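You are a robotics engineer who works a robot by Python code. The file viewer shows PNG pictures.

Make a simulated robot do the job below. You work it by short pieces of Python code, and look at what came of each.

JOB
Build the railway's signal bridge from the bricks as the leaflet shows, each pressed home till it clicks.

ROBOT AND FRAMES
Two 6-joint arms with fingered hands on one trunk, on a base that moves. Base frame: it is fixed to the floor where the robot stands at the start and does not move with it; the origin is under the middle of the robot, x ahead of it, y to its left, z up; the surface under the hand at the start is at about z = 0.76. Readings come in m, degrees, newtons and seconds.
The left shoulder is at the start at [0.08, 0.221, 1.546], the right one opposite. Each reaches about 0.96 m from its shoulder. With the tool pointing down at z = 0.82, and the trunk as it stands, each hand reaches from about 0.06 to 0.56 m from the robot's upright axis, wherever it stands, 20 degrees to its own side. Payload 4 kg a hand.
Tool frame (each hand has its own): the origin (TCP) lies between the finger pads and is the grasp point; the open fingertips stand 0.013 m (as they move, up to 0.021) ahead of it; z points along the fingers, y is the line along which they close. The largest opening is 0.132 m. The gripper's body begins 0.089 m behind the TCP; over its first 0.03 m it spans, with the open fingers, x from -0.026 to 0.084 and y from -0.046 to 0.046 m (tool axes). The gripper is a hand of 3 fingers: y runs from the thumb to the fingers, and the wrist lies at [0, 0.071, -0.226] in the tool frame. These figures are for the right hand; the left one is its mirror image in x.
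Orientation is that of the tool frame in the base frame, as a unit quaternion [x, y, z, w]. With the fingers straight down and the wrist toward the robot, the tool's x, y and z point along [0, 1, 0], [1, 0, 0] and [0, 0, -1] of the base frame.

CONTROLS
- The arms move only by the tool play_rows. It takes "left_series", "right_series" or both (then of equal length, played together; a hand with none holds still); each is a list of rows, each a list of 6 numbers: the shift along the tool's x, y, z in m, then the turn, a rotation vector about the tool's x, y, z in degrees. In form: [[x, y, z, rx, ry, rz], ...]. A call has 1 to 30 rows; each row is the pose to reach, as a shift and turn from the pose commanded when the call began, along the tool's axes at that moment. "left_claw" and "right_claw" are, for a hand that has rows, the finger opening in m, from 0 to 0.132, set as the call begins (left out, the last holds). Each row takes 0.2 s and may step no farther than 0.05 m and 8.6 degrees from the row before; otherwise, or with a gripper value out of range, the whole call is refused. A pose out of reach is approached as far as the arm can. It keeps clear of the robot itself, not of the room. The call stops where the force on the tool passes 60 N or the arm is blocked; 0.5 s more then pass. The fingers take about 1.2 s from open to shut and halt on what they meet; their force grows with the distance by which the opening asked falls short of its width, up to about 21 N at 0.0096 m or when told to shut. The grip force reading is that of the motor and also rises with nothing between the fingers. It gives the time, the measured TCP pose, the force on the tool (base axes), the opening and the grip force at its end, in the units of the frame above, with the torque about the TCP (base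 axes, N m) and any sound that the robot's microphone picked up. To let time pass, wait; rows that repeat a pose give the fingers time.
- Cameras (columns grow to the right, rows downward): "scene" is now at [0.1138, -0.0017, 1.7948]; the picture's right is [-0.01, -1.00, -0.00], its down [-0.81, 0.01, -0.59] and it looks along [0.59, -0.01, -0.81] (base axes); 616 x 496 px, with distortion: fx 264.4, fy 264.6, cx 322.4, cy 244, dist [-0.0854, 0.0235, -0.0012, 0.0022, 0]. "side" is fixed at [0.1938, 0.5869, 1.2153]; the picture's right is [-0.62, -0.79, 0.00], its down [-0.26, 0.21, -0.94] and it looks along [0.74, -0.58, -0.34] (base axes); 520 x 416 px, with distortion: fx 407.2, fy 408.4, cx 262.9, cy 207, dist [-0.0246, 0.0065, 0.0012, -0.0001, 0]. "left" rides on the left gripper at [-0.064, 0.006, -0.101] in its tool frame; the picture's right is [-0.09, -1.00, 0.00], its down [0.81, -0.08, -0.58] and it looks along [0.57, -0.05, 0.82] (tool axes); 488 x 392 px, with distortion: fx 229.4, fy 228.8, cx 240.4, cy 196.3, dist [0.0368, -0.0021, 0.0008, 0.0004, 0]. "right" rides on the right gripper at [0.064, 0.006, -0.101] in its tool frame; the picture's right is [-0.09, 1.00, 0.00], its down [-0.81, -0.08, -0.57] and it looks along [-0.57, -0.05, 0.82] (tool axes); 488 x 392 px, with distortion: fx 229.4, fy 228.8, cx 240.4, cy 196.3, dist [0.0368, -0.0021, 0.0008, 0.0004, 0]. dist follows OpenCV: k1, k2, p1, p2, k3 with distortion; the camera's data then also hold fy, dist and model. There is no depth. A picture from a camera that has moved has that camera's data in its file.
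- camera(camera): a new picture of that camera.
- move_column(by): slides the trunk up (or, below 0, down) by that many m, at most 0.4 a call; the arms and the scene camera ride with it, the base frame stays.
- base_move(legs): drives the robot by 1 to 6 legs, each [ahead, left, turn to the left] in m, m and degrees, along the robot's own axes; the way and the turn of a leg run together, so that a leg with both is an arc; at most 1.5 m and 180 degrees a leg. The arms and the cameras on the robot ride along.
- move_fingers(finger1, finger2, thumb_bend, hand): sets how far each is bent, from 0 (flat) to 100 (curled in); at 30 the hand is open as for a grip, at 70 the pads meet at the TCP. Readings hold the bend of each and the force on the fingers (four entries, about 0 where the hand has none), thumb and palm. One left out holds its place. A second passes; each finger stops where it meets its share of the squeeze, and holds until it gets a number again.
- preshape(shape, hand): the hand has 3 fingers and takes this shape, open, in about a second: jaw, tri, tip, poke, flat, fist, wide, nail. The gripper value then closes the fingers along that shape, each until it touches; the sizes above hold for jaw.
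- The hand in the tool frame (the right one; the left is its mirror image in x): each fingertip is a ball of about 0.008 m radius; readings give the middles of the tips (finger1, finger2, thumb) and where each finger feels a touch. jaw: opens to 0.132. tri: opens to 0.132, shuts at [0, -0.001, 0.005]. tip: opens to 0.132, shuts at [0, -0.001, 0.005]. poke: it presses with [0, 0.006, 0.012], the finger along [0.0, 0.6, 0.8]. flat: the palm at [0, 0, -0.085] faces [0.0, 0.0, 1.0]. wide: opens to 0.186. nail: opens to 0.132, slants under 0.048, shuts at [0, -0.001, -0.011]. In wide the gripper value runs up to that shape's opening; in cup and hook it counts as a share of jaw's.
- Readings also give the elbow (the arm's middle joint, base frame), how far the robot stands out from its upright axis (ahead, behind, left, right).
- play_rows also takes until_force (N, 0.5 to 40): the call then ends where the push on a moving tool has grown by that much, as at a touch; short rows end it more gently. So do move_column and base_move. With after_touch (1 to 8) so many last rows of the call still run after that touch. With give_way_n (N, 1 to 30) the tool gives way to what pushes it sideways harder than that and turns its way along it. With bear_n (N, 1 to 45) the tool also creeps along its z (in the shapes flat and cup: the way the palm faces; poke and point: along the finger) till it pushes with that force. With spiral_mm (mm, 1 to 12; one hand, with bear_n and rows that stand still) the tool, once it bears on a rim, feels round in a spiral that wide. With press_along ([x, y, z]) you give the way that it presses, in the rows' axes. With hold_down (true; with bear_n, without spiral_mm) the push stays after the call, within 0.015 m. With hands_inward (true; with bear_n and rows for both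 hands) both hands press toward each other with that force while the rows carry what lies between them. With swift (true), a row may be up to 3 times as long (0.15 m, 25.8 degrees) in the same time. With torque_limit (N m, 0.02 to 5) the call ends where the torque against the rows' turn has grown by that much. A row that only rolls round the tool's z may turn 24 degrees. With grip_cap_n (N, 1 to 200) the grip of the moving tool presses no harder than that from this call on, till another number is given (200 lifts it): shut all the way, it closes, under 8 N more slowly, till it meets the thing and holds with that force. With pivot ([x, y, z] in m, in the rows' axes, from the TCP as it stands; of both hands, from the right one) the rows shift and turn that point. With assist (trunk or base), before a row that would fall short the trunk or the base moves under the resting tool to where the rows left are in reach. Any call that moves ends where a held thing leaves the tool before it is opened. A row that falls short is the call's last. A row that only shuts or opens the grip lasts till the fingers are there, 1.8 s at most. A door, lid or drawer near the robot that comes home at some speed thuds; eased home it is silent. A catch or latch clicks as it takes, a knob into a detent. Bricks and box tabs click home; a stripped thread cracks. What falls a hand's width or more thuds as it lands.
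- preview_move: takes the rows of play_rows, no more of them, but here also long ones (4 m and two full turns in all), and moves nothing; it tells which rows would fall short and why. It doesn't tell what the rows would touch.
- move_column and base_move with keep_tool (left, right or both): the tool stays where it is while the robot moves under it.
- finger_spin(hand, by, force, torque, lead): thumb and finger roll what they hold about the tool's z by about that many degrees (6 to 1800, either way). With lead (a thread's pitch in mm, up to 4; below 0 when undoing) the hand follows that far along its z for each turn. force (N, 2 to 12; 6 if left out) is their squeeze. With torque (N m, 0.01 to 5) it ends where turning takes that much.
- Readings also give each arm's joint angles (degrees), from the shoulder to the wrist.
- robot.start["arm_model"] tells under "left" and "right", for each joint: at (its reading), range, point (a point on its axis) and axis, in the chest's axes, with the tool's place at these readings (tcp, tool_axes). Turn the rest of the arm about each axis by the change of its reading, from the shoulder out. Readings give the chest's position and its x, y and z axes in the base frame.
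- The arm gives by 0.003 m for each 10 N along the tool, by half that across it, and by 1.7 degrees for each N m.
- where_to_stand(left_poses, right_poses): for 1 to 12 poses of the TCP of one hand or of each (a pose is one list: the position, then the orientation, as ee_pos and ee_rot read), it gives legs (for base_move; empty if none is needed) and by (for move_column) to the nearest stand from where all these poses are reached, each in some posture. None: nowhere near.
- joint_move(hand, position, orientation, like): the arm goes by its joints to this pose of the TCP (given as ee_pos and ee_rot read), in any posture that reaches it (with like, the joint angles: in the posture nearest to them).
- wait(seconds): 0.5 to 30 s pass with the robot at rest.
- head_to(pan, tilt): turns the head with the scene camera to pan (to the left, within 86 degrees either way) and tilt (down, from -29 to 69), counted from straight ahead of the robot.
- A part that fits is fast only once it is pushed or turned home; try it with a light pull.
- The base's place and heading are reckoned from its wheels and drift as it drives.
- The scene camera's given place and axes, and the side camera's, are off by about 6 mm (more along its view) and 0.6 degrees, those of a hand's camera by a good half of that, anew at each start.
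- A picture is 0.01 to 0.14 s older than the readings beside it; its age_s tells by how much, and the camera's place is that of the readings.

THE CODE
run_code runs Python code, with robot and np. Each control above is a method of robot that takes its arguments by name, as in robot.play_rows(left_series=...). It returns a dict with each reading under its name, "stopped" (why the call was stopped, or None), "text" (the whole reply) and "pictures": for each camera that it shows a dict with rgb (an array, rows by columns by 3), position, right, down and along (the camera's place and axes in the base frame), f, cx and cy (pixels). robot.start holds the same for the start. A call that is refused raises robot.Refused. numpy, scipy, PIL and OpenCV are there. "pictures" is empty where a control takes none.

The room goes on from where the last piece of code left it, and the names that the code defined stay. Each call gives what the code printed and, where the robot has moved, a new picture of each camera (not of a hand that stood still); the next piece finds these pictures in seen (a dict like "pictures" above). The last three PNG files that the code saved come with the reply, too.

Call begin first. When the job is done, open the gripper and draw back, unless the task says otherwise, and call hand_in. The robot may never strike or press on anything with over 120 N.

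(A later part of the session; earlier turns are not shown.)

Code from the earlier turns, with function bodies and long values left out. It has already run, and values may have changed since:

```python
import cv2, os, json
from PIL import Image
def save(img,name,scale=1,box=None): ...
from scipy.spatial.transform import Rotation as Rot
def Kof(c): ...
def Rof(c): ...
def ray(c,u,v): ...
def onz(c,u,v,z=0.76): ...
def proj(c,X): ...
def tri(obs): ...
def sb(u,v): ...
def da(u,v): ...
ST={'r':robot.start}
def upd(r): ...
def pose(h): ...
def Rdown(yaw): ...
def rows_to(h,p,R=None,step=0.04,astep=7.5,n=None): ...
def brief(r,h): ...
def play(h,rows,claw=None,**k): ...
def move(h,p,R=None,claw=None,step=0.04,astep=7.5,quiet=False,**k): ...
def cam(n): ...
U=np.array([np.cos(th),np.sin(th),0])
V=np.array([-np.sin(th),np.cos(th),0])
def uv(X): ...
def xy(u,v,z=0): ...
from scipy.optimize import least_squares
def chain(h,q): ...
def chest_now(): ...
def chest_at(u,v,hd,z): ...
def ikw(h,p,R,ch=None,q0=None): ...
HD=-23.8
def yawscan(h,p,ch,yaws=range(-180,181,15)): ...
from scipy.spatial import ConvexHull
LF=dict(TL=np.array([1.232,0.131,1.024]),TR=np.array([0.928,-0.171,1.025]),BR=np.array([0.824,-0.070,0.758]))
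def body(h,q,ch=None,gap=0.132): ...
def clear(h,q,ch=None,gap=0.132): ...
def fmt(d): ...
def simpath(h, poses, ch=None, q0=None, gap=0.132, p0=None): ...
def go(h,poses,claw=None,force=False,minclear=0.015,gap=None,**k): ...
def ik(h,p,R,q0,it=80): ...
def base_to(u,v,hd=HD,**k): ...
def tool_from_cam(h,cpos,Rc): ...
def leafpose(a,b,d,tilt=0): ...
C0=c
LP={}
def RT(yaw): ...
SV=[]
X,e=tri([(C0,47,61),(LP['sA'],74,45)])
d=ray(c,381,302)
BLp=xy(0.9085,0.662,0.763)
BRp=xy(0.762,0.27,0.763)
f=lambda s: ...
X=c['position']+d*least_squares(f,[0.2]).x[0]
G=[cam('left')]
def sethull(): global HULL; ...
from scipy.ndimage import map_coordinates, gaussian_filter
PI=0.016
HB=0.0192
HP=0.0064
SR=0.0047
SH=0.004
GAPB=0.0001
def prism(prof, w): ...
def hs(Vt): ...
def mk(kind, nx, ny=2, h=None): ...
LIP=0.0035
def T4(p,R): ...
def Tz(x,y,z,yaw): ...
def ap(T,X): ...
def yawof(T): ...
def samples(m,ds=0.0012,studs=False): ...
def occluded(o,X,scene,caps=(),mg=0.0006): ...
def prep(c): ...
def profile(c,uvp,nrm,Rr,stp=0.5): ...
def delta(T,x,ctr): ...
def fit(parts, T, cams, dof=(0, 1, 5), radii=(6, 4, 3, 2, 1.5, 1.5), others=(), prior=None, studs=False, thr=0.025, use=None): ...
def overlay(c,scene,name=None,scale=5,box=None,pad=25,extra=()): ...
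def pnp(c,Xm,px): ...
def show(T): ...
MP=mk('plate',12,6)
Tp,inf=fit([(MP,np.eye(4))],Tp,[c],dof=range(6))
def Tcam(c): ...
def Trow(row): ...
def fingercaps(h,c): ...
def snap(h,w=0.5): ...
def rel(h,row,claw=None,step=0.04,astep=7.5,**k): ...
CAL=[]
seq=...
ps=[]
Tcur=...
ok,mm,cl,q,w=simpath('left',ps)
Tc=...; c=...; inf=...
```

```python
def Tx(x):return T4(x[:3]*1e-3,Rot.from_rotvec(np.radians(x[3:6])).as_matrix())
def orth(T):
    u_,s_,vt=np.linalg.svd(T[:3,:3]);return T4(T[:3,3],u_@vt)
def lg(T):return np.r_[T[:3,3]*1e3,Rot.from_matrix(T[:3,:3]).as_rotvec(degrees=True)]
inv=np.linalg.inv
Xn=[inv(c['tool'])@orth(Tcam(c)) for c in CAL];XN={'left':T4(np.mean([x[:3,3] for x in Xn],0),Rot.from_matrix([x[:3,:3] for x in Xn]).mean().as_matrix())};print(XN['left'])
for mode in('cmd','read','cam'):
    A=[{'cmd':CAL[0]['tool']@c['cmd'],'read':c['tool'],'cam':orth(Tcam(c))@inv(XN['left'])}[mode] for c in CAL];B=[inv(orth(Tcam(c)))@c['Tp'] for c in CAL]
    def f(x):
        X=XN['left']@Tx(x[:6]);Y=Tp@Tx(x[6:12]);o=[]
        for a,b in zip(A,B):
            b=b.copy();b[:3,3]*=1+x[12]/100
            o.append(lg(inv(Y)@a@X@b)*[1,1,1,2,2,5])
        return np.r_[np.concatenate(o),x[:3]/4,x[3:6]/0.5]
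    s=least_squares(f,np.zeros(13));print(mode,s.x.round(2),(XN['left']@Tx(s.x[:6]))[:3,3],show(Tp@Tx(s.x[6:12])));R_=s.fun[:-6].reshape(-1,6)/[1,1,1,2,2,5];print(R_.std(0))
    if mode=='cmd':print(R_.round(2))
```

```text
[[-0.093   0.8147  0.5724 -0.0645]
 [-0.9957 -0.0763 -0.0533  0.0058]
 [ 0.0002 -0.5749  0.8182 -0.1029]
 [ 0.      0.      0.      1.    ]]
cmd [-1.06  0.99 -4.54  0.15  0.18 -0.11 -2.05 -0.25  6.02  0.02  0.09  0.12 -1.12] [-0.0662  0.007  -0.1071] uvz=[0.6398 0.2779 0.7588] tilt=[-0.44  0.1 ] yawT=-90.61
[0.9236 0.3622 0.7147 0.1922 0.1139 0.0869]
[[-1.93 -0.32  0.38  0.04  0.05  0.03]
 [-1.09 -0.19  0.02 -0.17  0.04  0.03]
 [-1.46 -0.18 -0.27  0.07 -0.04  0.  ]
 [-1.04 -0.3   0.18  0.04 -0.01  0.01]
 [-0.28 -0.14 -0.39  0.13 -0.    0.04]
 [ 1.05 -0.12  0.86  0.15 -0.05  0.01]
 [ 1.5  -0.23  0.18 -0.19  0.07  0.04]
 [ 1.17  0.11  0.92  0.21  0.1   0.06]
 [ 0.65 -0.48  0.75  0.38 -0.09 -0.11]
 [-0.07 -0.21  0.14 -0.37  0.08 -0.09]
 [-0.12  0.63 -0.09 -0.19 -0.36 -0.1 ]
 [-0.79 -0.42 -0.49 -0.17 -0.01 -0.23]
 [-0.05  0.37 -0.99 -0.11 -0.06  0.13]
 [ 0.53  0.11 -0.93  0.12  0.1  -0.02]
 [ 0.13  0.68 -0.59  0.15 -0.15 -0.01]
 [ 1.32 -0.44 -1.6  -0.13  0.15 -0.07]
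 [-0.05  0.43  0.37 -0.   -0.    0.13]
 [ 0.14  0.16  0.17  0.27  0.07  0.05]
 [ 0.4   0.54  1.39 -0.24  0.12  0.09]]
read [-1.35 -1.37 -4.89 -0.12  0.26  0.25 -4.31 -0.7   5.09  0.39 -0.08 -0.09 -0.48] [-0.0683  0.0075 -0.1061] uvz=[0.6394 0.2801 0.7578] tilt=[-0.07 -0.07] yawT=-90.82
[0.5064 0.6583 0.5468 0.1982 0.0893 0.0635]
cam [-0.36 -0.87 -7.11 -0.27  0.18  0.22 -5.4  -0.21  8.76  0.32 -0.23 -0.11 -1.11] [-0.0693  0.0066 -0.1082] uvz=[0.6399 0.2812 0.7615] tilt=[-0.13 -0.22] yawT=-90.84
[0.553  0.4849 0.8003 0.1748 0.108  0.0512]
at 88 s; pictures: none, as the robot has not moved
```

```python
XT={'left':XN['left']@Tx(np.array([-1.0,-0.5,-4.5,0,0.2,0.15]))}
print(XT['left'][:3,3])
ZT=0.757
def fixcam(c,h):
    # replace the given camera pose by the calibrated one
    if 'Traw' not in c:c['Traw']=orth(Tcam(c))
    if h in XT:
        T=c['Traw']@inv(XN[h])@XT[h]
        if 'tool' in c:
            T2=c['tool']@XT[h];T=T@Tx(lg(inv(T)@T2)*0.5)
        c['position']=T[:3,3];c['right'],c['down'],c['along']=T[:3,0],T[:3,1],T[:3,2]
    return c
def coarse(parts,T,c,rng=0.012,stp=0.002,yaws=(0,),sig=1.0,use=None):
    im=prep(c);g=[np.stack([gaussian_filter(im[...,k],sig,order=o) for k in range(3)],-1) for o in((0,1),(1,0))]
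    H,W=im.shape[:2];out=[]
    D=np.array([(a,b,0) for a in np.arange(-rng,rng+1e-6,stp) for b in np.arange(-rng,rng+1e-6,stp)])
    S_=[samples(m,0.003) for m,L in parts];idx=range(len(parts)) if use is None else use
    Xs=np.vstack([ap(parts[i][1],S_[i][0]) for i in idx]);Ts=np.vstack([S_[i][1]@parts[i][1][:3,:3].T for i in idx])
    for y in yaws:
        TT=T@Tz(0,0,0,y);X=ap(TT,Xs);v=~occluded(np.array(c['position']),X,[(m,TT@L) for m,L in parts],c.get('caps',()));X=X[v]
        if len(X)<8:continue
        tg=proj(c,X+Ts[v]@TT[:3,:3].T*5e-4)-proj(c,X);tg/=np.linalg.norm(tg,axis=1)[:,None]+1e-9
        u=proj(c,(X[None]+D[:,None]).reshape(-1,3)).reshape(len(D),len(X),2)
        ui=np.clip(np.round(u[...,0]).astype(int),0,W-1);vi=np.clip(np.round(u[...,1]).astype(int),0,H-1)
        gx=g[0][vi,ui];gy=g[1][vi,ui]
        gn=np.linalg.norm(gx*tg[None,:,1,None]-gy*tg[None,:,0,None],axis=2);gt=np.linalg.norm(gx*tg[None,:,0,None]+gy*tg[None,:,1,None],axis=2)
        sc=np.sqrt(np.maximum(gn-gt,0)).mean(1);k=sc.argmax();out.append((sc[k],T4(D[k],np.eye(3))@TT))
    out.sort(key=lambda a:-a[0]);return out[0][1],out[0][0]
I4=np.eye(4)
M=dict(b24=mk('brick',4),b23=mk('brick',3),b22=mk('brick',2),sl=mk('slope',2),p24=mk('plate',4),p22=mk('plate',2),arch=mk('arch',6))
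BK={}
fixcam(SV[0],'left')
for ci,lst in enumerate([dict(w4=('b22',195,294),w1=('b22',238,289),greyL=('sl',268,290),red1=('b24',309,281),blue1=('sl',303,258),red2=('b23',298,231),red3=('b23',262,261),w2=('b22',245,216),blackL=('p24',241,167),wp=('p22',114,92)),
   dict(blue2=('sl',352,318),yellow=('b24',164,257),orange=('b22',209,239),greyR=('sl',165,220),black22=('p22',119,247),blackR=('p24',173,169),arch=('arch',245,208),red4=('b24',305,151),w3=('b22',252,131))]):
    c=SV[ci];sc=[]
    for n,(k,a,b) in lst.items():
        X=onz(c,a,b,ZT+M[k]['h']*0.6);T=Tz(X[0],X[1],ZT,0)
        T,s=coarse([(M[k],I4)],T,c,0.008,0.002,np.arange(0,360 if k=='sl' else 90 if k[1:]=='22' else 180,6))
        T,inf=fit([(M[k],I4)],T,[c],radii=(2,1.5,1.5));BK[n]=dict(k=k,T=T);sc.append((M[k],T));print(n,show(T),inf['inl'])
    overlay(c,sc,f'v{ci}.png',pad=10)
c=fixcam(CAL[0],'left');X=onz(c,370,110,ZT+0.012);T,s=coarse([(M['b22'],I4)],Tz(X[0],X[1],ZT,0),c,0.008,0.001,np.arange(0,90,4))
T,inf=fit([(M['b22'],I4)],T,[c],radii=(3,2,1.5,1.5),dof=(0,1,2,5));print('lime',show(T),inf);BK['lime']=dict(k='b22',T=T);overlay(c,[(M['b22'],T)],'a.png',10,pad=8)
```

```text
[-0.0674  0.007  -0.1062]
w4 uvz=[1.1572 0.6001 0.757 ] tilt=[0. 0.] yawT=105.55 0.96
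w1 uvz=[1.1465 0.7013 0.757 ] tilt=[0. 0.] yawT=101.70 0.88
greyL uvz=[1.1664 0.7695 0.757 ] tilt=[0. 0.] yawT=-19.73 0.96
red1 uvz=[1.1308 0.859  0.757 ] tilt=[0. 0.] yawT=157.53 0.92
blue1 uvz=[1.0591 0.8423 0.757 ] tilt=[0. 0.] yawT=-14.06 0.84
red2 uvz=[0.9766 0.827  0.757 ] tilt=[0. 0.] yawT=140.09 0.8
red3 uvz=[1.0556 0.7582 0.757 ] tilt=[0. 0.] yawT=171.57 0.89
w2 uvz=[0.9362 0.7315 0.757 ] tilt=[0. 0.] yawT=86.55 0.91
blackL uvz=[0.8413 0.732  0.757 ] tilt=[0. 0.] yawT=99.41 0.77
wp uvz=[0.7199 0.5778 0.757 ] tilt=[0. 0.] yawT=90.95 0.85
blue2 uvz=[1.1474 0.5154 0.757 ] tilt=[0. 0.] yawT=-79.53 0.66
yellow uvz=[1.1174 0.0143 0.757 ] tilt=[0. 0.] yawT=155.11 0.9
orange uvz=[1.0318 0.0803 0.757 ] tilt=[0. 0.] yawT=97.83 1.0
greyR uvz=[ 1.0224 -0.0081  0.757 ] tilt=[0. 0.] yawT=-103.47 0.83
black22 uvz=[ 1.1331 -0.0736  0.757 ] tilt=[0. 0.] yawT=90.36 0.57
blackR uvz=[ 0.9208 -0.0209  0.757 ] tilt=[0. 0.] yawT=95.63 0.67
arch uvz=[0.94   0.1123 0.757 ] tilt=[0. 0.] yawT=61.69 0.78
red4 uvz=[0.807  0.1439 0.757 ] tilt=[0. 0.] yawT=89.06 0.94
w3 uvz=[0.8139 0.0669 0.757 ] tilt=[0. 0.] yawT=53.40 0.56
lime uvz=[0.7254 0.3572 0.7551] tilt=[0. 0.] yawT=27.82 {'n': 179, 'nv': 186, 'inl': 0.94, 'med': 0.06, 'd': array([ 0.36, -0.9 , -1.87,  0.  ,  0.  ,  0.02])}
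at 88 s; pictures: v0.png, v1.png, a.png
```

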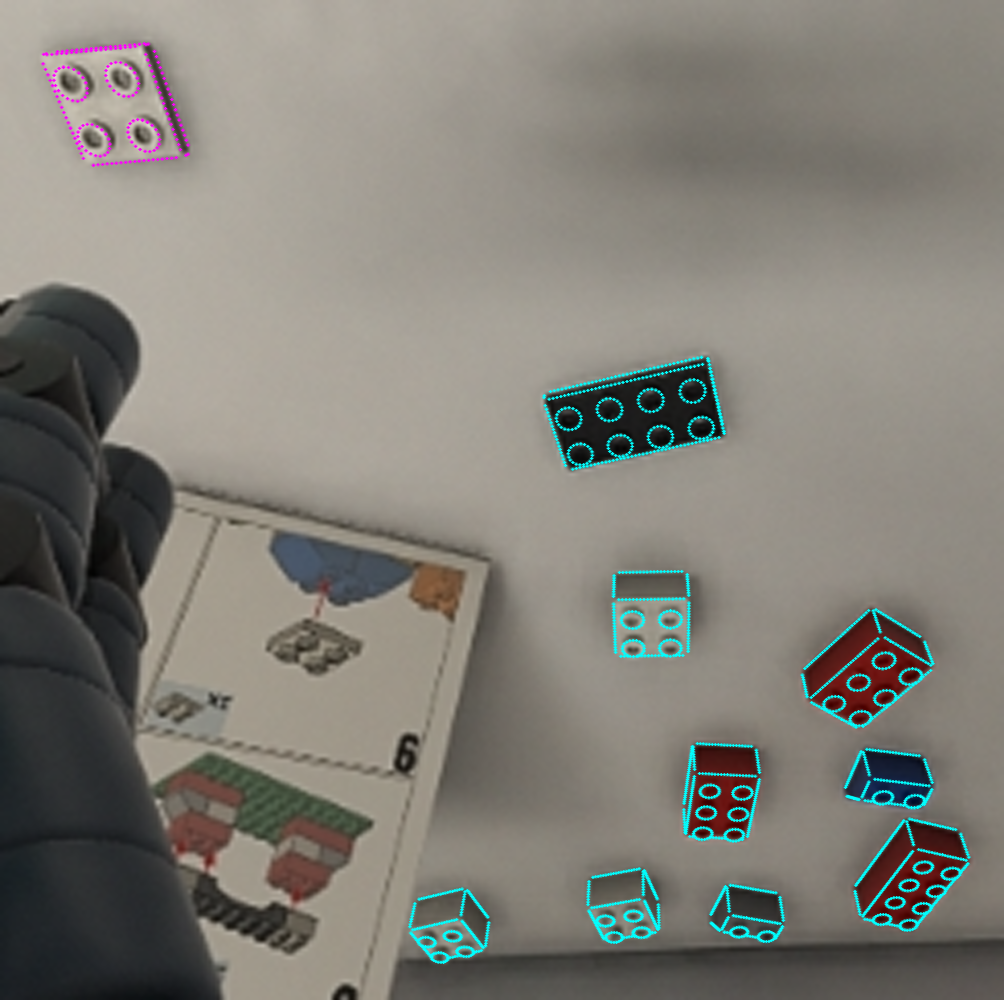

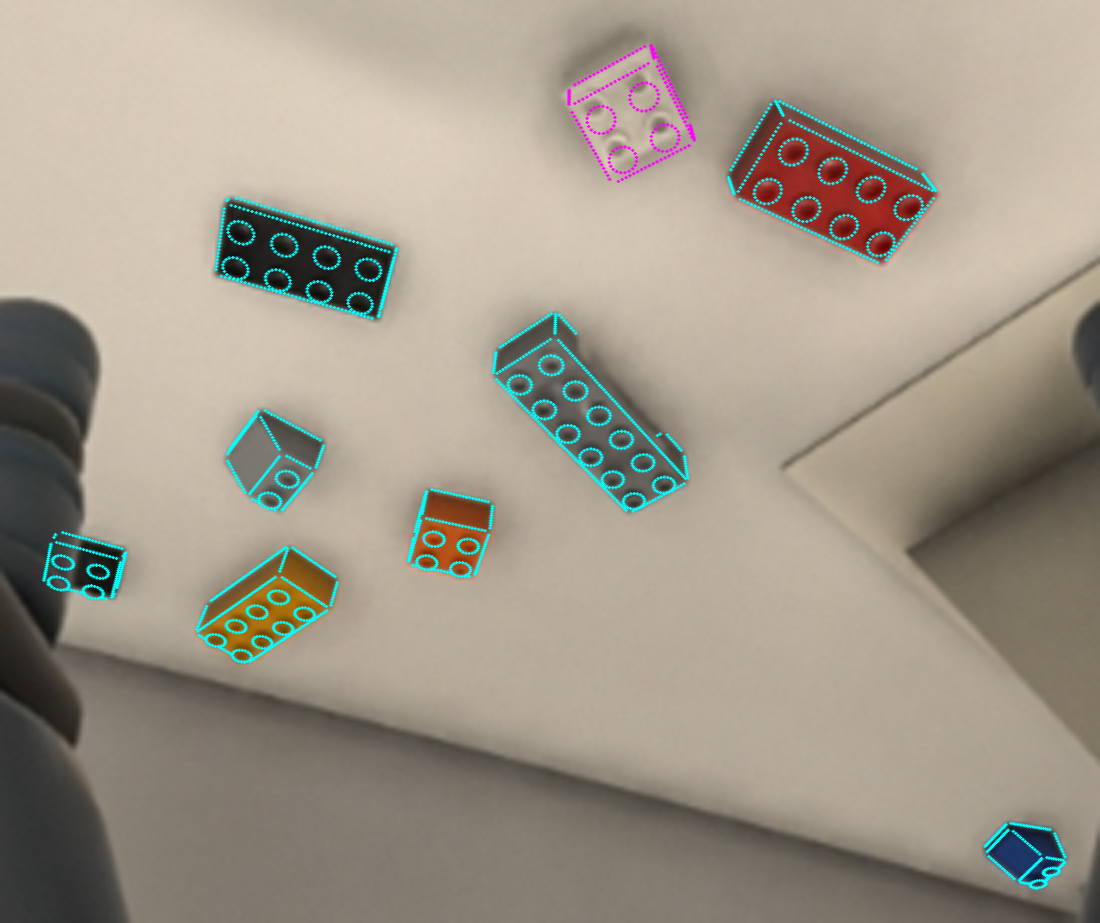

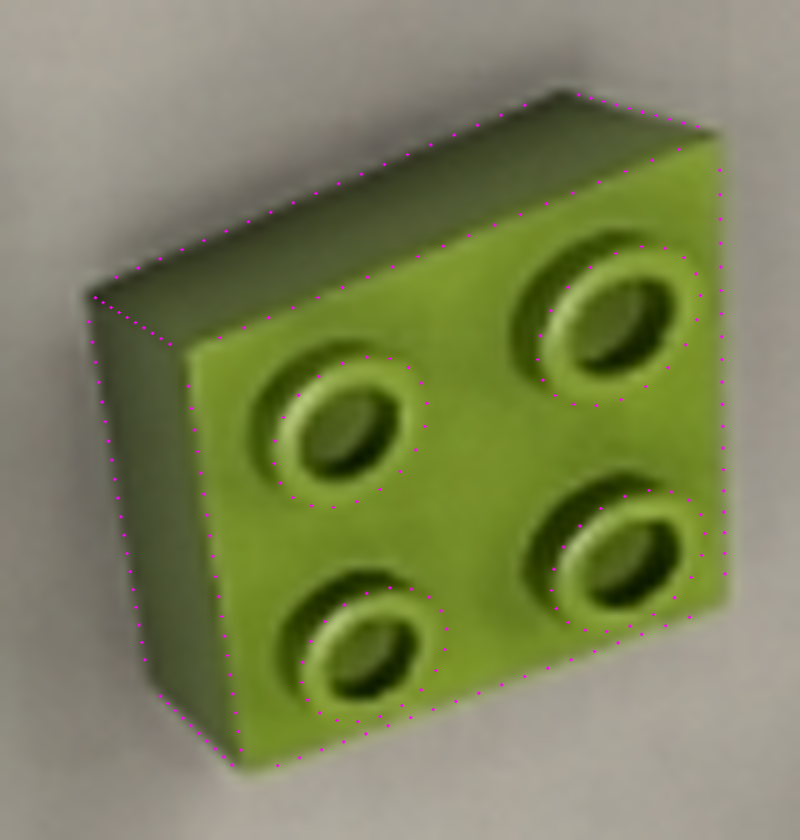

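```python
rel('left',[0,0,-0.03,0,0,0])
ims=[]
for shp in ('jaw','tri','tip','nail'):
    upd(robot.preshape(shape=shp,hand='left'))
    for g in (0.046,0.032):
        r=play('left',[[0]*6]*3,g);print(shp,g,r['left_finger_gap'],r['left_fingertips'],r['left_bend'])
    ims.append(cam('left')['rgb'])
save(np.vstack([np.hstack(ims[:2]),np.hstack(ims[2:])]),'a.png',1.2)
upd(robot.preshape(shape='jaw',hand='left'));r=play('left',[[0]*6]*3,0.05)
```

```text
jaw 0.046 0.046 [[-0.0123, 0.031, 0.0049], [0.0124, 0.0309, 0.005], [0.0, -0.0321, 0.004]] [56.0, 56.0, 56.0]
jaw 0.032 0.0314 [[-0.0119, 0.0232, 0.0049], [0.0124, 0.0229, 0.0046], [-0.0003, -0.0239, 0.0035]] [61.0, 61.0, 60.0]
tri 0.046 0.0459 [[-0.0123, 0.0309, 0.0048], [0.0119, 0.031, 0.0055], [0.0, -0.0327, 0.004]] [56.0, 56.0, 56.0]
tri 0.032 0.0306 [[-0.0121, 0.0239, 0.0045], [0.0126, 0.0242, 0.0052], [0.0, -0.0247, 0.004]] [60.0, 60.0, 61.0]
tip 0.046 0.0454 [[-0.0119, 0.03, 0.0056], [0.0121, 0.0301, 0.0053], [0.0008, -0.0317, 0.0036]] [56.0, 56.0, 56.0]
tip 0.032 0.0339 [[-0.0124, 0.0245, 0.0046], [0.0117, 0.0237, 0.0049], [0.0003, -0.025, 0.0045]] [60.0, 60.0, 60.0]
nail 0.046 0.0448 [[-0.012, 0.0305, -0.0118], [0.0122, 0.0301, -0.0114], [-0.0005, -0.0309, -0.012]] [60.0, 60.0, 48.0]
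nail 0.032 0.0322 [[-0.0119, 0.024, -0.0109], [0.0121, 0.0244, -0.0114], [0.0006, -0.0251, -0.0128]] [65.0, 65.0, 48.0]
at 110 s; pictures: scene, left, side, a.png
```

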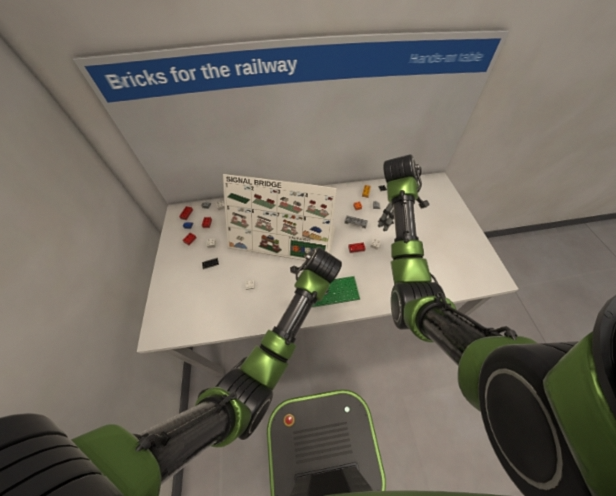

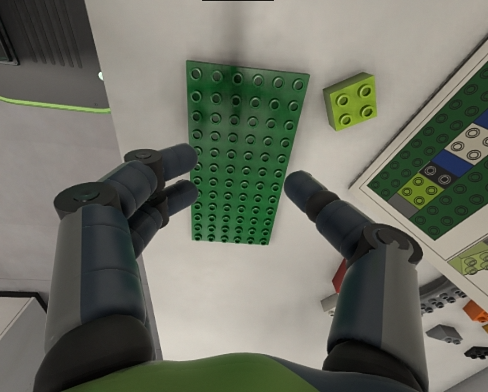

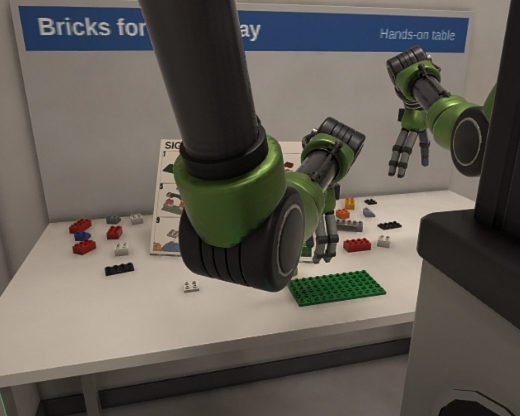

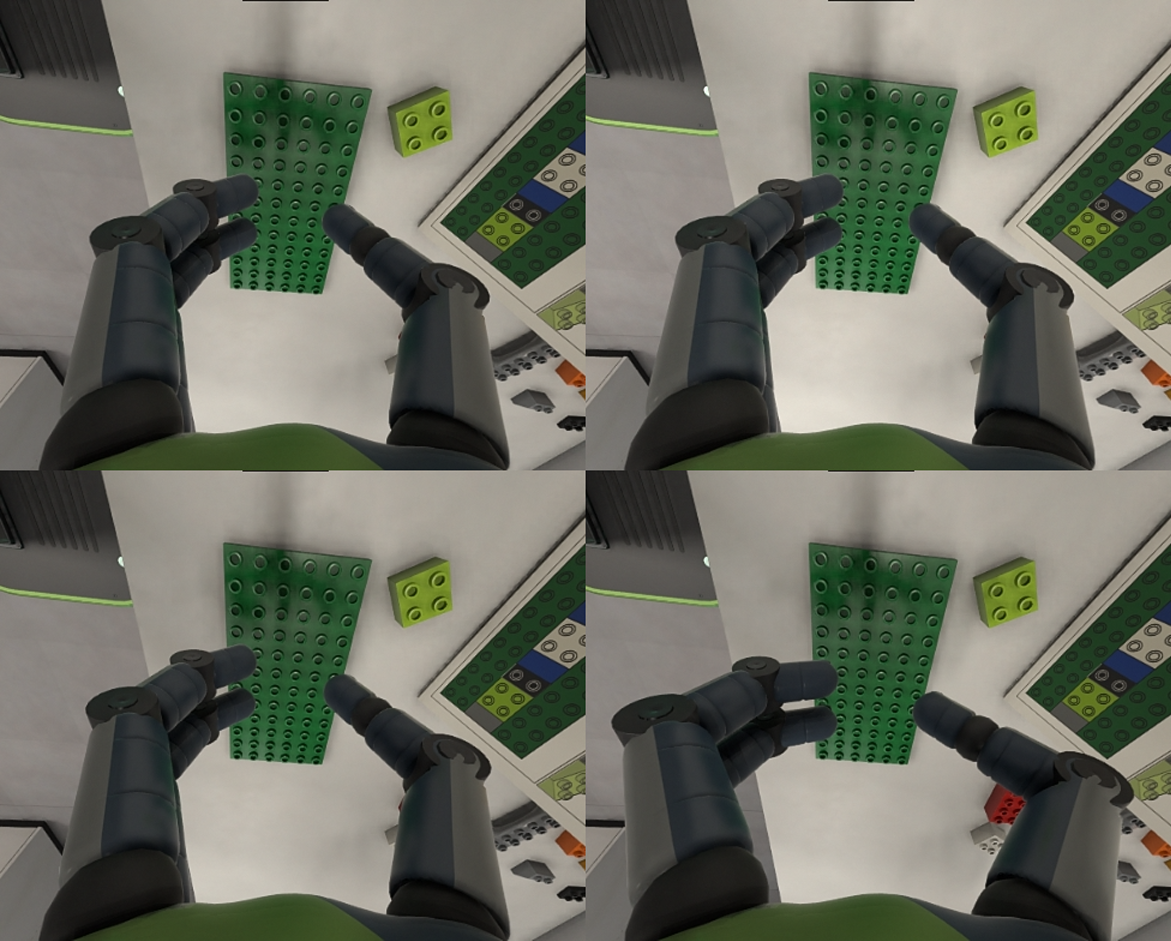

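```python
c=seen['side']
for vv in (0.50,0.47):
    for px in [(415,250),(420,216),(478,205),(487,10),(405,400)]:
        d=ray(c,*px);o=c['position'];t=(vv-o@V)/(d@V);print(vv,px,uv(o+d*t))
c=seen['scene'];print('column front at base',uv(onz(c,325,470,0.3)),uv(onz(c,325,392,0.3)))
c=SV[0]
for px in [(175,303),(260,297),(335,294)]:print('wall',uv(onz(c,*px,ZT)))
c=SV[1]
for px in [(0,237),(200,291),(365,332)]:print('wall',uv(onz(c,*px,ZT)))
c=CAL[0]
for px in [(58,0),(89,108),(128,310)]:print('front',uv(onz(c,*px,ZT)))
save(SV[0]['rgb'],'a.png',6,(170,260,350,330));save(seen['side']['rgb'],'b.png',2)
```

```text
0.5 (415, 250) [0.0943 0.5    1.1299]
0.5 (420, 216) [0.094  0.5    1.1475]
0.5 (478, 205) [0.0607 0.5    1.1643]
0.5 (487, 10) [0.0724 0.5    1.2329]
0.5 (405, 400) [0.085  0.5    1.0463]
0.47 (415, 250) [0.1343 0.47   1.1077]
0.47 (420, 216) [0.134  0.47   1.1299]
0.47 (478, 205) [0.092  0.47   1.1511]
0.47 (487, 10) [0.1068 0.47   1.2375]
0.47 (405, 400) [0.1226 0.47   1.0023]
column front at base [0.0785 0.4076 0.3   ] [0.3663 0.3511 0.3   ]
wall [1.2172 0.535  0.757 ]
wall [1.2089 0.7512 0.757 ]
wall [1.208  0.9334 0.757 ]
wall [ 1.199  -0.2743  0.757 ]
wall [1.2185 0.126  0.757 ]
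wall [1.2067 0.6161 0.757 ]
front [0.5268 0.3983 0.757 ]
front [0.5261 0.3389 0.757 ]
front [0.5032 0.0611 0.757 ]
at 110 s; pictures: a.png, b.png
```

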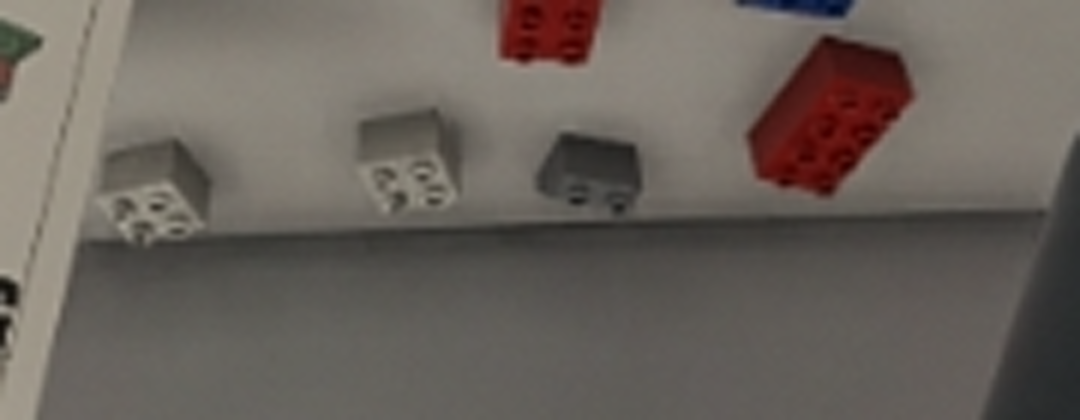

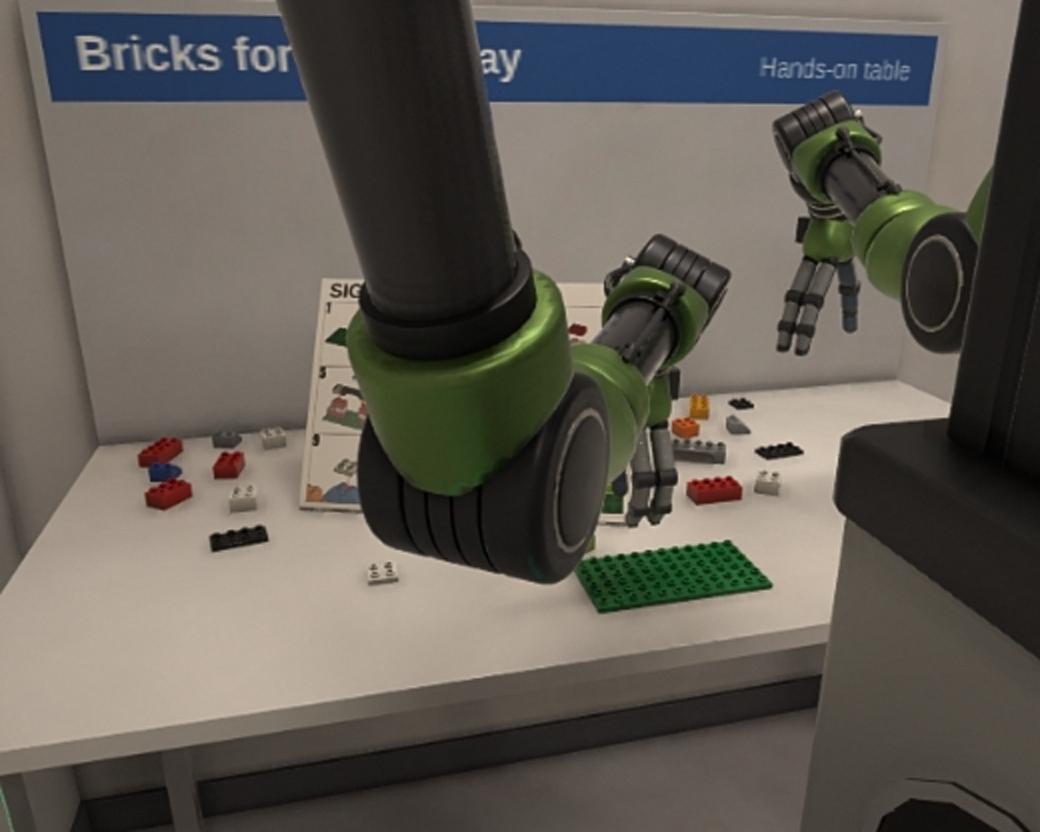

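```python
WALL=1.208
def body(h,q,ch=None,gap=0.132):
    cp,cR=ch or chest_now();t,R,pts,axs=chain(h,q)
    t=cR@t+cp;R=cR@R;pts=pts@cR.T+cp
    out=[]
    for s in np.linspace(0,1,6):out.append(np.r_[pts[1]+(pts[3]-pts[1])*s,0.07])
    for s in np.linspace(0,1,12):out.append(np.r_[pts[3]+(pts[5]-pts[3])*s,0.06 if s<0.35 else 0.045])
    out.append(np.r_[pts[5],0.06]);out.append(np.r_[pts[6],0.045])
    sx=1 if h=='right' else -1;k=max(0.066,gap/2+0.012)
    for p,r in [((0,0,-0.12),0.045),((sx*0.070,0.006,-0.11),0.026),((0.012,k,-0.04),0.015),((-0.012,k,-0.04),0.015),((0,-k,-0.04),0.015),((0,0.045,-0.08),0.028),((0,-0.045,-0.08),0.02)]:
        out.append(np.r_[t+R@p,r])
    for p in [(0.012,gap/2+0.008,0.005),(-0.012,gap/2+0.008,0.005),(0,-gap/2-0.008,0.005)]:out.append(np.r_[t+R@p,0.008])
    return np.array(out)
def clear(h,q,ch=None,gap=0.132):
    B=body(h,q,ch,gap);X=B[:,:3];r=B[:,3]
    dl=((X@HULL[:,:3].T+HULL[:,3]).max(1)-r).min()
    return dict(leaf=dl,back=(WALL-X@U-r).min(),wall=(1.09-X@V-r).min(),table=(X[:,2]-ZT-r).min())
go('left',[(xy(0.62,0.45,0.93),RT(-165)),(xy(0.58,0.66,0.97),RT(-140))])
go('right',[(xy(0.68,0.03,0.95),RT(130))],claw=0.09)
base_to(0.14,0.17)
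print(uv(pose('left')[0]),uv(pose('right')[0]))
go('right',[(xy(0.63,0.10,0.92),RT(160)),(xy(0.63,0.22,0.86),RT(180))])
c=snap('right');Tq,s=coarse([(MP,I4)],Tz(*Tp[:2,3],ZT,yawof(Tp)),c,0.03,0.002,np.arange(-3,3.1,0.5))
Tq,inf=fit([(MP,I4)],Tq,[c],dof=range(6));print(show(Tq),inf);overlay(c,[(MP,Tq)],'a.png');print(ST['r']['right_joint angles'])
```

```text
left t=111.7 pos=[0.7463, 0.1648, 0.9297] F=[0.7, 0.1, 0.7] gap=0.0504 gf=0.1 stopped=None err 0.0042 0.3
base [0.1357 0.1678 0.    ] -24.4 None [0.624, 0.29, 0.329, 0.434]
[0.6    0.4241 0.97  ] [ 0.6998 -0.2054  0.9476]
uvz=[0.6386 0.279  0.761 ] tilt=[ 0.11 -0.12] yawT=-90.98 {'n': 512, 'nv': 512, 'inl': 0.85, 'med': 0.1, 'd': array([ 0.08, -0.49,  4.  , -0.15, -0.05, -0.26])}
[-39.2, 8.6, 0.0, 93.7, -25.1, -71.0, -140.1]
at 122 s; pictures: scene, right, left, side, a.png
```

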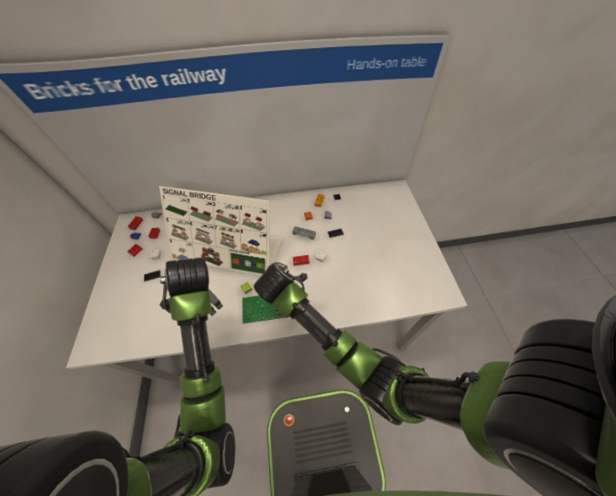

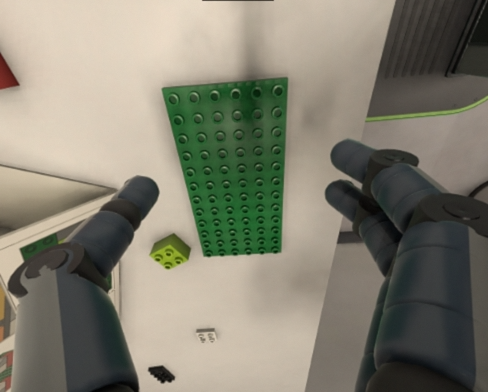

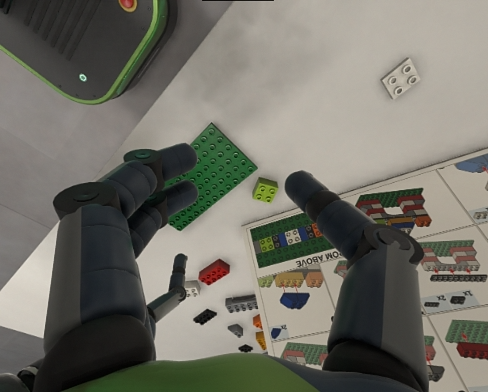

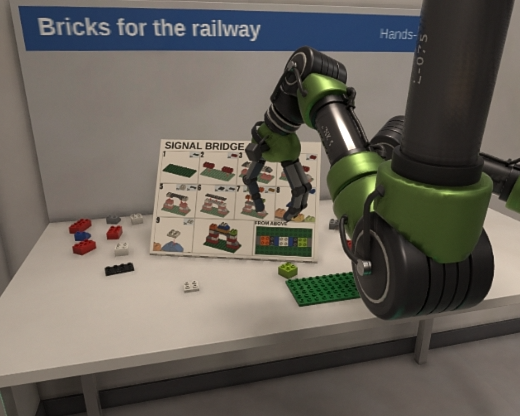

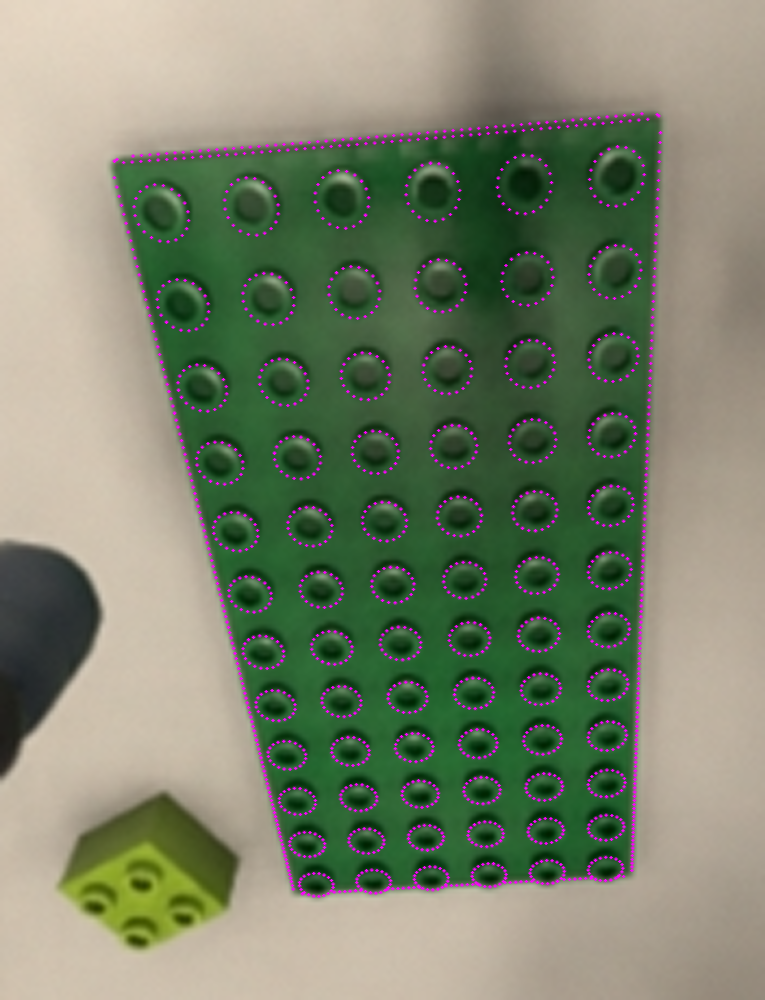

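```python
print('lime in G0',uv(onz(G[0],253,228,ZT+0.015)))
save(G[0]['rgb'],'b.png',1.6)
CALR=[]
seq=[[0]*6,[0,0,0.02,0,0,0],[-0.03,0,0,0,0,0],[0,0,-0.03,0,0,-20],[0,0,0,0,0,45],[0,0,0,0,0,25],[0,0,0,0,0,-50],[0,0,0,14,0,0],[0,0,0,-28,0,0],[0,0,0,14,0,0],[0,0,0,0,14,0],[0,0,0,0,-28,0],[0,0,0,0,14,0],[0.03,0,0.01,0,0,0]]
Tcur=T4(*pose('right'));ps=[]
for s in seq:Tcur=Tcur@Trow(s);ps.append((Tcur[:3,3],Tcur[:3,:3]))
ok,mm,cl,q,w=simpath('right',ps,gap=0.09);print(ok,mm,fmt(cl))
if ok and min(cl.values())>0.03:
  for s in seq:
    if any(s):rel('right',s)
    c=snap('right')
    T,inf=fit([(MP,I4)],Tq,[c],dof=range(6),radii=(8,6,4,3,2,1.5,1.5));c['Tp']=T;CALR.append(c)
    print(s,show(T),inf['inl'],inf['n'])
  Xn=[inv(c['tool'])@orth(Tcam(c)) for c in CALR];XN['right']=T4(np.mean([x[:3,3] for x in Xn],0),Rot.from_matrix([x[:3,:3] for x in Xn]).mean().as_matrix());print(XN['right'])
```

```text
lime in G0 [0.7178 0.3694 0.772 ]
True 11.514081354721952 leaf=0.078 back=0.490 wall=0.725 table=0.069
[0, 0, 0, 0, 0, 0] uvz=[0.6387 0.2792 0.7611] tilt=[ 0.14 -0.13] yawT=-91.00 0.85 512
[0, 0, 0.02, 0, 0, 0] uvz=[0.639  0.2797 0.762 ] tilt=[-0.01 -0.16] yawT=-90.94 0.86 480
[-0.03, 0, 0, 0, 0, 0] uvz=[0.6392 0.2787 0.7605] tilt=[-0.27 -0.21] yawT=-90.98 0.96 435
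[0, 0, -0.03, 0, 0, -20] uvz=[0.6393 0.2776 0.7613] tilt=[ 0.68 -0.2 ] yawT=-91.00 0.98 441
[0, 0, 0, 0, 0, 45] uvz=[0.6387 0.2792 0.7612] tilt=[-0.37 -0.35] yawT=-91.08 0.97 410
[0, 0, 0, 0, 0, 25] uvz=[0.6398 0.279  0.7592] tilt=[1.46 0.67] yawT=-90.51 0.95 492
[0, 0, 0, 0, 0, -50] uvz=[0.6391 0.2787 0.7608] tilt=[-0.16 -0.1 ] yawT=-90.91 0.93 518
[0, 0, 0, 14, 0, 0] uvz=[0.6384 0.2793 0.7612] tilt=[-0.11 -0.27] yawT=-91.08 0.96 514
[0, 0, 0, -28, 0, 0] uvz=[0.6398 0.28   0.761 ] tilt=[ 0.46 -0.07] yawT=-90.88 0.99 506
[0, 0, 0, 14, 0, 0] uvz=[0.639  0.2793 0.7605] tilt=[-0.16 -0.07] yawT=-90.91 0.94 518
[0, 0, 0, 0, 14, 0] uvz=[0.6411 0.2793 0.7615] tilt=[-0.26 -0.11] yawT=-90.96 0.97 447
[0, 0, 0, 0, -28, 0] uvz=[0.6389 0.2785 0.76  ] tilt=[ 0.21 -0.47] yawT=-91.03 1.0 338
[0, 0, 0, 0, 14, 0] uvz=[0.6391 0.2803 0.7603] tilt=[-0.28 -0.06] yawT=-90.89 0.94 518
[0.03, 0, 0.01, 0, 0, 0] uvz=[0.6393 0.2784 0.7602] tilt=[-0.04 -0.19] yawT=-90.97 0.85 510
[[-0.0926 -0.8147 -0.5724  0.0641]
 [ 0.9957 -0.0757 -0.0533  0.0058]
 [ 0.0001 -0.5749  0.8182 -0.1003]
 [ 0.      0.      0.      1.    ]]
at 142 s; pictures: scene, side, b.png
```

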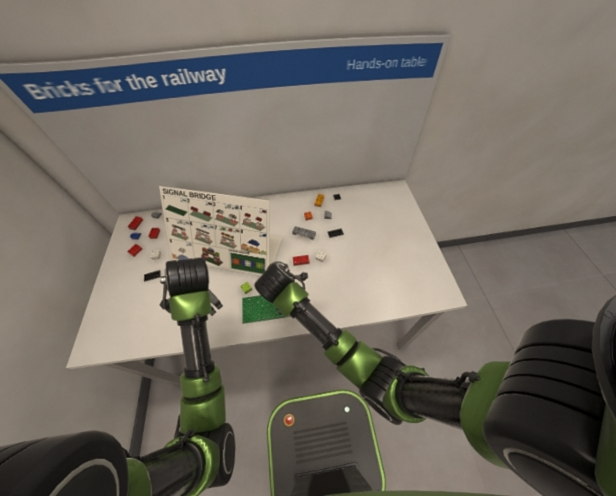

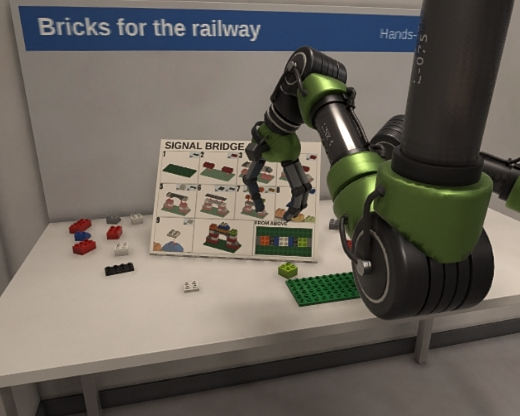

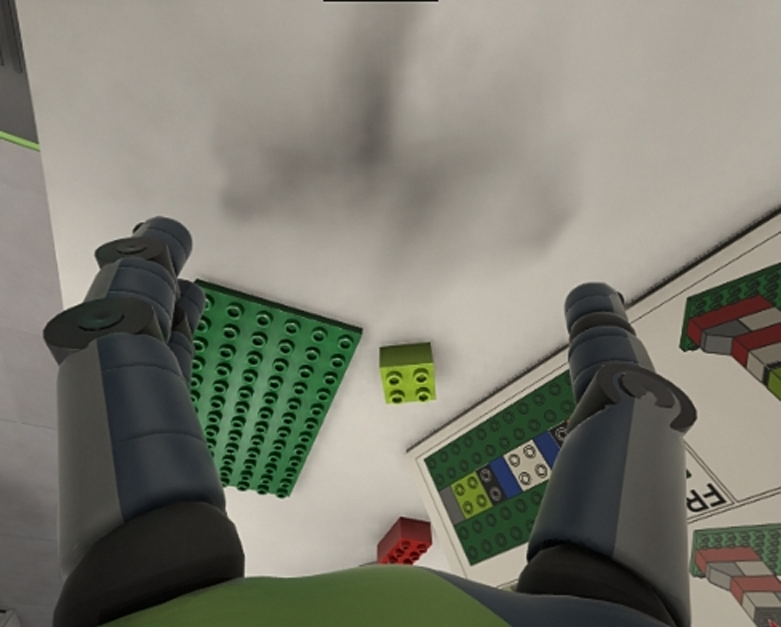

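```python
def handeye(h,CL,Tp0,scale=None,zt=None):
    A=[c['tool']@Tx(lg(inv(c['tool'])@c.get('Traw',orth(Tcam(c)))@inv(XN[h]))*0.5) for c in CL]
    B=[c['B'] for c in CL]
    def f(x):
        X=XN[h]@Tx(x[:6]);Y=Tp0@Tx(x[6:12]);o=[]
        for a,b in zip(A,B):
            b=b.copy();b[:3,3]*=1+(x[12] if scale is None else scale)/100
            o.append(lg(inv(Y)@a@X@b)*[2,2,2,2,2,8])
        e=Rot.from_matrix(Y[:3,:3]).as_euler('xyz',degrees=True)
        return np.r_[np.concatenate(o),x[:3]/3,x[3:6]/0.4,e[:2]/0.1,x[12]/1.0,0 if zt is None else (Y[2,3]-zt)/0.0003]
    s=least_squares(f,np.zeros(13));X=XN[h]@Tx(s.x[:6]);print(h,s.x.round(2),X[:3,3],show(Tp0@Tx(s.x[6:12])),(s.fun[:6*len(A)].reshape(-1,6)/[2,2,2,2,2,8]).std(0))
    return X
for c in CALR:c['B']=inv(orth(Tcam(c)))@c['Tp']
for c in CAL:c['B']=inv(c.get('Traw',orth(Tcam(c))))@c['Tp']
handeye('right',CALR,Tq);handeye('left',CAL,Tp)
go('right',[(xy(0.63,0.05,0.85),RT(165)),(xy(0.63,0.05,0.79),RT(165))],claw=0.032)
upd(robot.wait(seconds=0.5))
r=play('right',[[0,0,0.002*(i+1),0,0,0] for i in range(16)],until_force=2.5);print(r['text'])
r=upd(robot.wait(seconds=1));print(brief(r,'right'),r['right_fingertips'])
rel('right',[0,0,-0.03,0,0,0])
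```

```text
right [-0.64 -1.25  2.07 -0.02  0.16 -0.04  0.74  0.45 -0.57 -0.11  0.08  0.17 -1.  ] [ 0.064   0.0051 -0.0979] uvz=[0.6391 0.2783 0.7604] tilt=[-0.01 -0.03] yawT=-90.81 [0.4022 0.381  0.6873 0.4893 0.2466 0.142 ]
left [-1.32 -0.6  -6.96 -0.12  0.31  0.31 -4.95 -0.54  7.27  0.46 -0.03 -0.11 -0.49] [-0.0689  0.0075 -0.1082] uvz=[0.6395 0.2808 0.76  ] tilt=[-0.   -0.02] yawT=-90.84 [0.358  0.4397 0.5382 0.1931 0.0879 0.0435]
right t=144.9 pos=[0.599, -0.2067, 0.7897] F=[0.6, 0.1, -0.3] gap=0.0315 gf=0.0 stopped=None err 0.0030 0.4
time_s: 147.8
left_ee_pos: [0.7197, 0.146, 0.9696]
left_ee_rot: [0.8, -0.6, 0.001, 0.003]
left_ft_force: [-1.2, 0.4, -0.7]
left_wrist_torque: [-0.02, 0.03, -0.02]
left_finger_gap: 0.0504
left_gripper_force: 0.0
left_shape: jaw
left_bend: [55.0, 55.0, 55.0]
left_finger forces: [0.0, 0.0, 0.1, 0.1, 0.1, 0.0]
left_fingertips: [[-0.0116, 0.0331, 0.0053], [0.0119, 0.0321, 0.0058], [-0.0001, -0.034, 0.0039]]
left_joint angles: [-1.1, -3.2, 0.0, 126.8, -25.3, -91.4, -145.9]
left_elbow: [0.3765, 0.263, 1.0359]
right_ee_pos: [0.5974, -0.2069, 0.7748]
right_ee_rot: [-0.43, 0.903, -0.001, -0.002]
right_ft_force: [0.9, 0.9, -0.1]
right_wrist_torque: [-0.01, -0.02, -0.01]
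right_finger_gap: 0.0325
right_gripper_force: 0.0
right_shape: jaw
right_bend: [60.0, 60.0, 60.0]
right_finger forces: [0.0, 0.1, 0.0, 0.0, 0.0, 0.0]
right_fingertips: [[0.012, 0.0244, 0.005], [-0.0117, 0.0239, 0.0051], [-0.0002, -0.0249, 0.0034]]
right_joint angles: [-20.1, -2.0, 0.0, 92.1, -25.7, -58.1, -137.9]
right_elbow: [0.2016, -0.1363, 1.0374]
right joints allow a turn about the tool's z of: [100.0, -20.0]
trunk travel left (down, up): [-0.667, 0.173]
robot x, y, heading: [0.1919, 0.0989, -24.4]
stands out: [0.561, 0.29, 0.33, 0.312]
chest position: [0.1994, 0.0987, 1.4143]
chest axes: [[0.9099, -0.4148, -0.0019], [0.4148, 0.9099, -0.0003], [0.0018, -0.0005, 1.0]]
head pan, tilt: [-9.9, 54.0]
stopped in row 10 (right hand): the force on the tool changed by as much as was asked; the commanded pose now lies on the row's line, as far along as the tool got
right t=148.8 pos=[0.5972, -0.2069, 0.7751] F=[1.2, 0.2, 0.8] gap=0.0325 gf=0.0 stopped=None [[0.012, 0.0244, 0.005], [-0.0117, 0.0239, 0.0051], [-0.0002, -0.0249, 0.0034]]
at 150 s; pictures: scene, right, side
```

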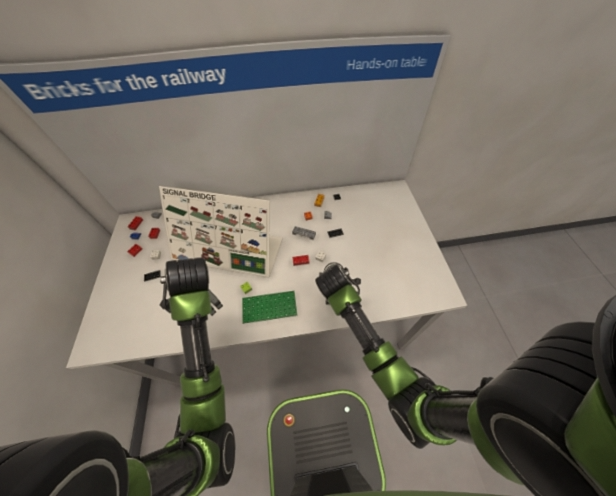

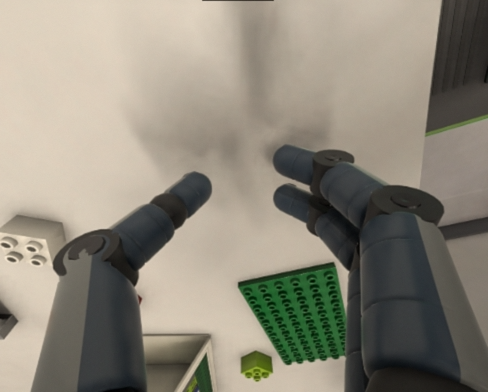

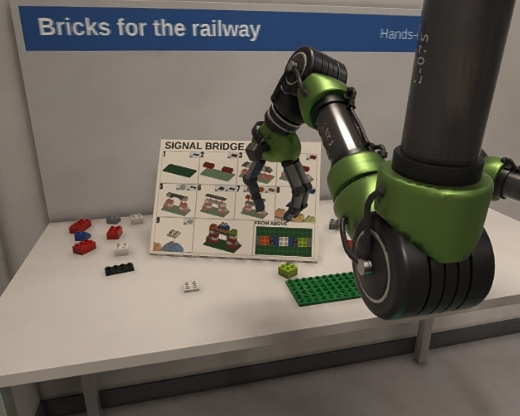

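```python
ZT=0.7605
XT['right']=handeye('right',CALR,Tq,scale=-0.3,zt=ZT);XT['left']=handeye('left',CAL,Tp,scale=-0.3,zt=ZT)
def look(h,w=0.5):
    c=fixcam(snap(h,w),h);c['tool']=orth(Tcam(c))@inv(XT[h]);return c
def Rx(a):return Rot.from_euler('x',a,degrees=True).as_matrix()
def Ry(a):return Rot.from_euler('y',a,degrees=True).as_matrix()
def grasp_pose(T,sg,gx,gz,tilt=0):
    # tool y along sg*brick y; ball centres at (gx, gz) of the brick; tilt about the brick's y
    y=np.array([0,sg,0.]);z=Ry(tilt)@np.array([0,0,-1.]);R=np.stack([np.cross(y,z),y,z],1)
    return T@T4(np.array([gx,0,gz])-z*0.0047+y*0.0004,R)
def sg_for(T,yawT):
    return 1 if T[:3,1]@RT(yawT)[:,1]>0 else -1
def flat(T,z=None):return Tz(T[0,3],T[1,3],ZT if z is None else z,yawof(T))
def find(n,c,rng=0.012,dy=8,name=None,z=None):
    m=M[BK[n]['k']];T=flat(BK[n]['T'],z)
    T,s=coarse([(m,I4)],T,c,rng,0.001 if rng<0.016 else 0.0015,np.arange(-dy,dy+.1,2))
    T,inf=fit([(m,I4)],T,[c],radii=(3,2,1.5,1.5),dof=(0,1,2,5),prior=[9,9,0.15,9,9,30],studs=True)
    print(n,show(T),inf['inl'],inf['n'],'moved %.1f mm'%(1e3*np.linalg.norm((T-BK[n]['T'])[:2,3])))
    if name:overlay(c,[(m,T)],name,7,pad=35)
    return T,inf
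def up(T,dz):return T4([0,0,dz],np.eye(3))@T
def goT(h,Ts,**k):return go(h,[(T[:3,3],T[:3,:3]) for T in Ts],**k)
def relT(h,c,Tgoal,**k):
    return rel(h,lg(inv(c['tool'])@Tgoal)*[1e-3,1e-3,1e-3,1,1,1],**k)
n='red4';h='right';T=flat(BK[n]['T']);sg=sg_for(T,180);Tg=grasp_pose(T,sg,0,0.0145)
goT(h,[T4(xy(0.66,0.06,0.87),RT(170)),up(Tg,0.07)],claw=0.05)
c=look(h);T,inf=find(n,c,name='a.png');print(ST['r']['right_joint angles'],fmt(clear(h,ikw(h,Tg[:3,3],Tg[:3,:3])[0],gap=0.05)))
```

```text
right [-0.62 -0.85  0.67 -0.03  0.17 -0.04  0.48  0.47 -0.57 -0.11  0.08  0.17  0.  ] [ 0.0645  0.0052 -0.0993] uvz=[0.6391 0.2785 0.7604] tilt=[-0.01 -0.03] yawT=-90.81 [0.4351 0.3986 0.7006 0.4899 0.2467 0.1419]
left [-1.34 -0.25 -7.7  -0.12  0.31  0.31 -4.89 -0.56  7.7   0.46 -0.03 -0.11  0.  ] [-0.069   0.0075 -0.109 ] uvz=[0.6395 0.2807 0.7605] tilt=[-0.   -0.02] yawT=-90.84 [0.3478 0.4407 0.5381 0.1929 0.0879 0.0435]
red4 uvz=[0.8065 0.1422 0.7604] tilt=[0. 0.] yawT=89.04 0.83 333 moved 1.7 mm
[-21.4, 27.8, 0.0, 64.5, -16.6, -55.2, -153.5] leaf=0.058 back=0.321 wall=0.885 table=0.006
at 152 s; pictures: scene, right, side, a.png
```

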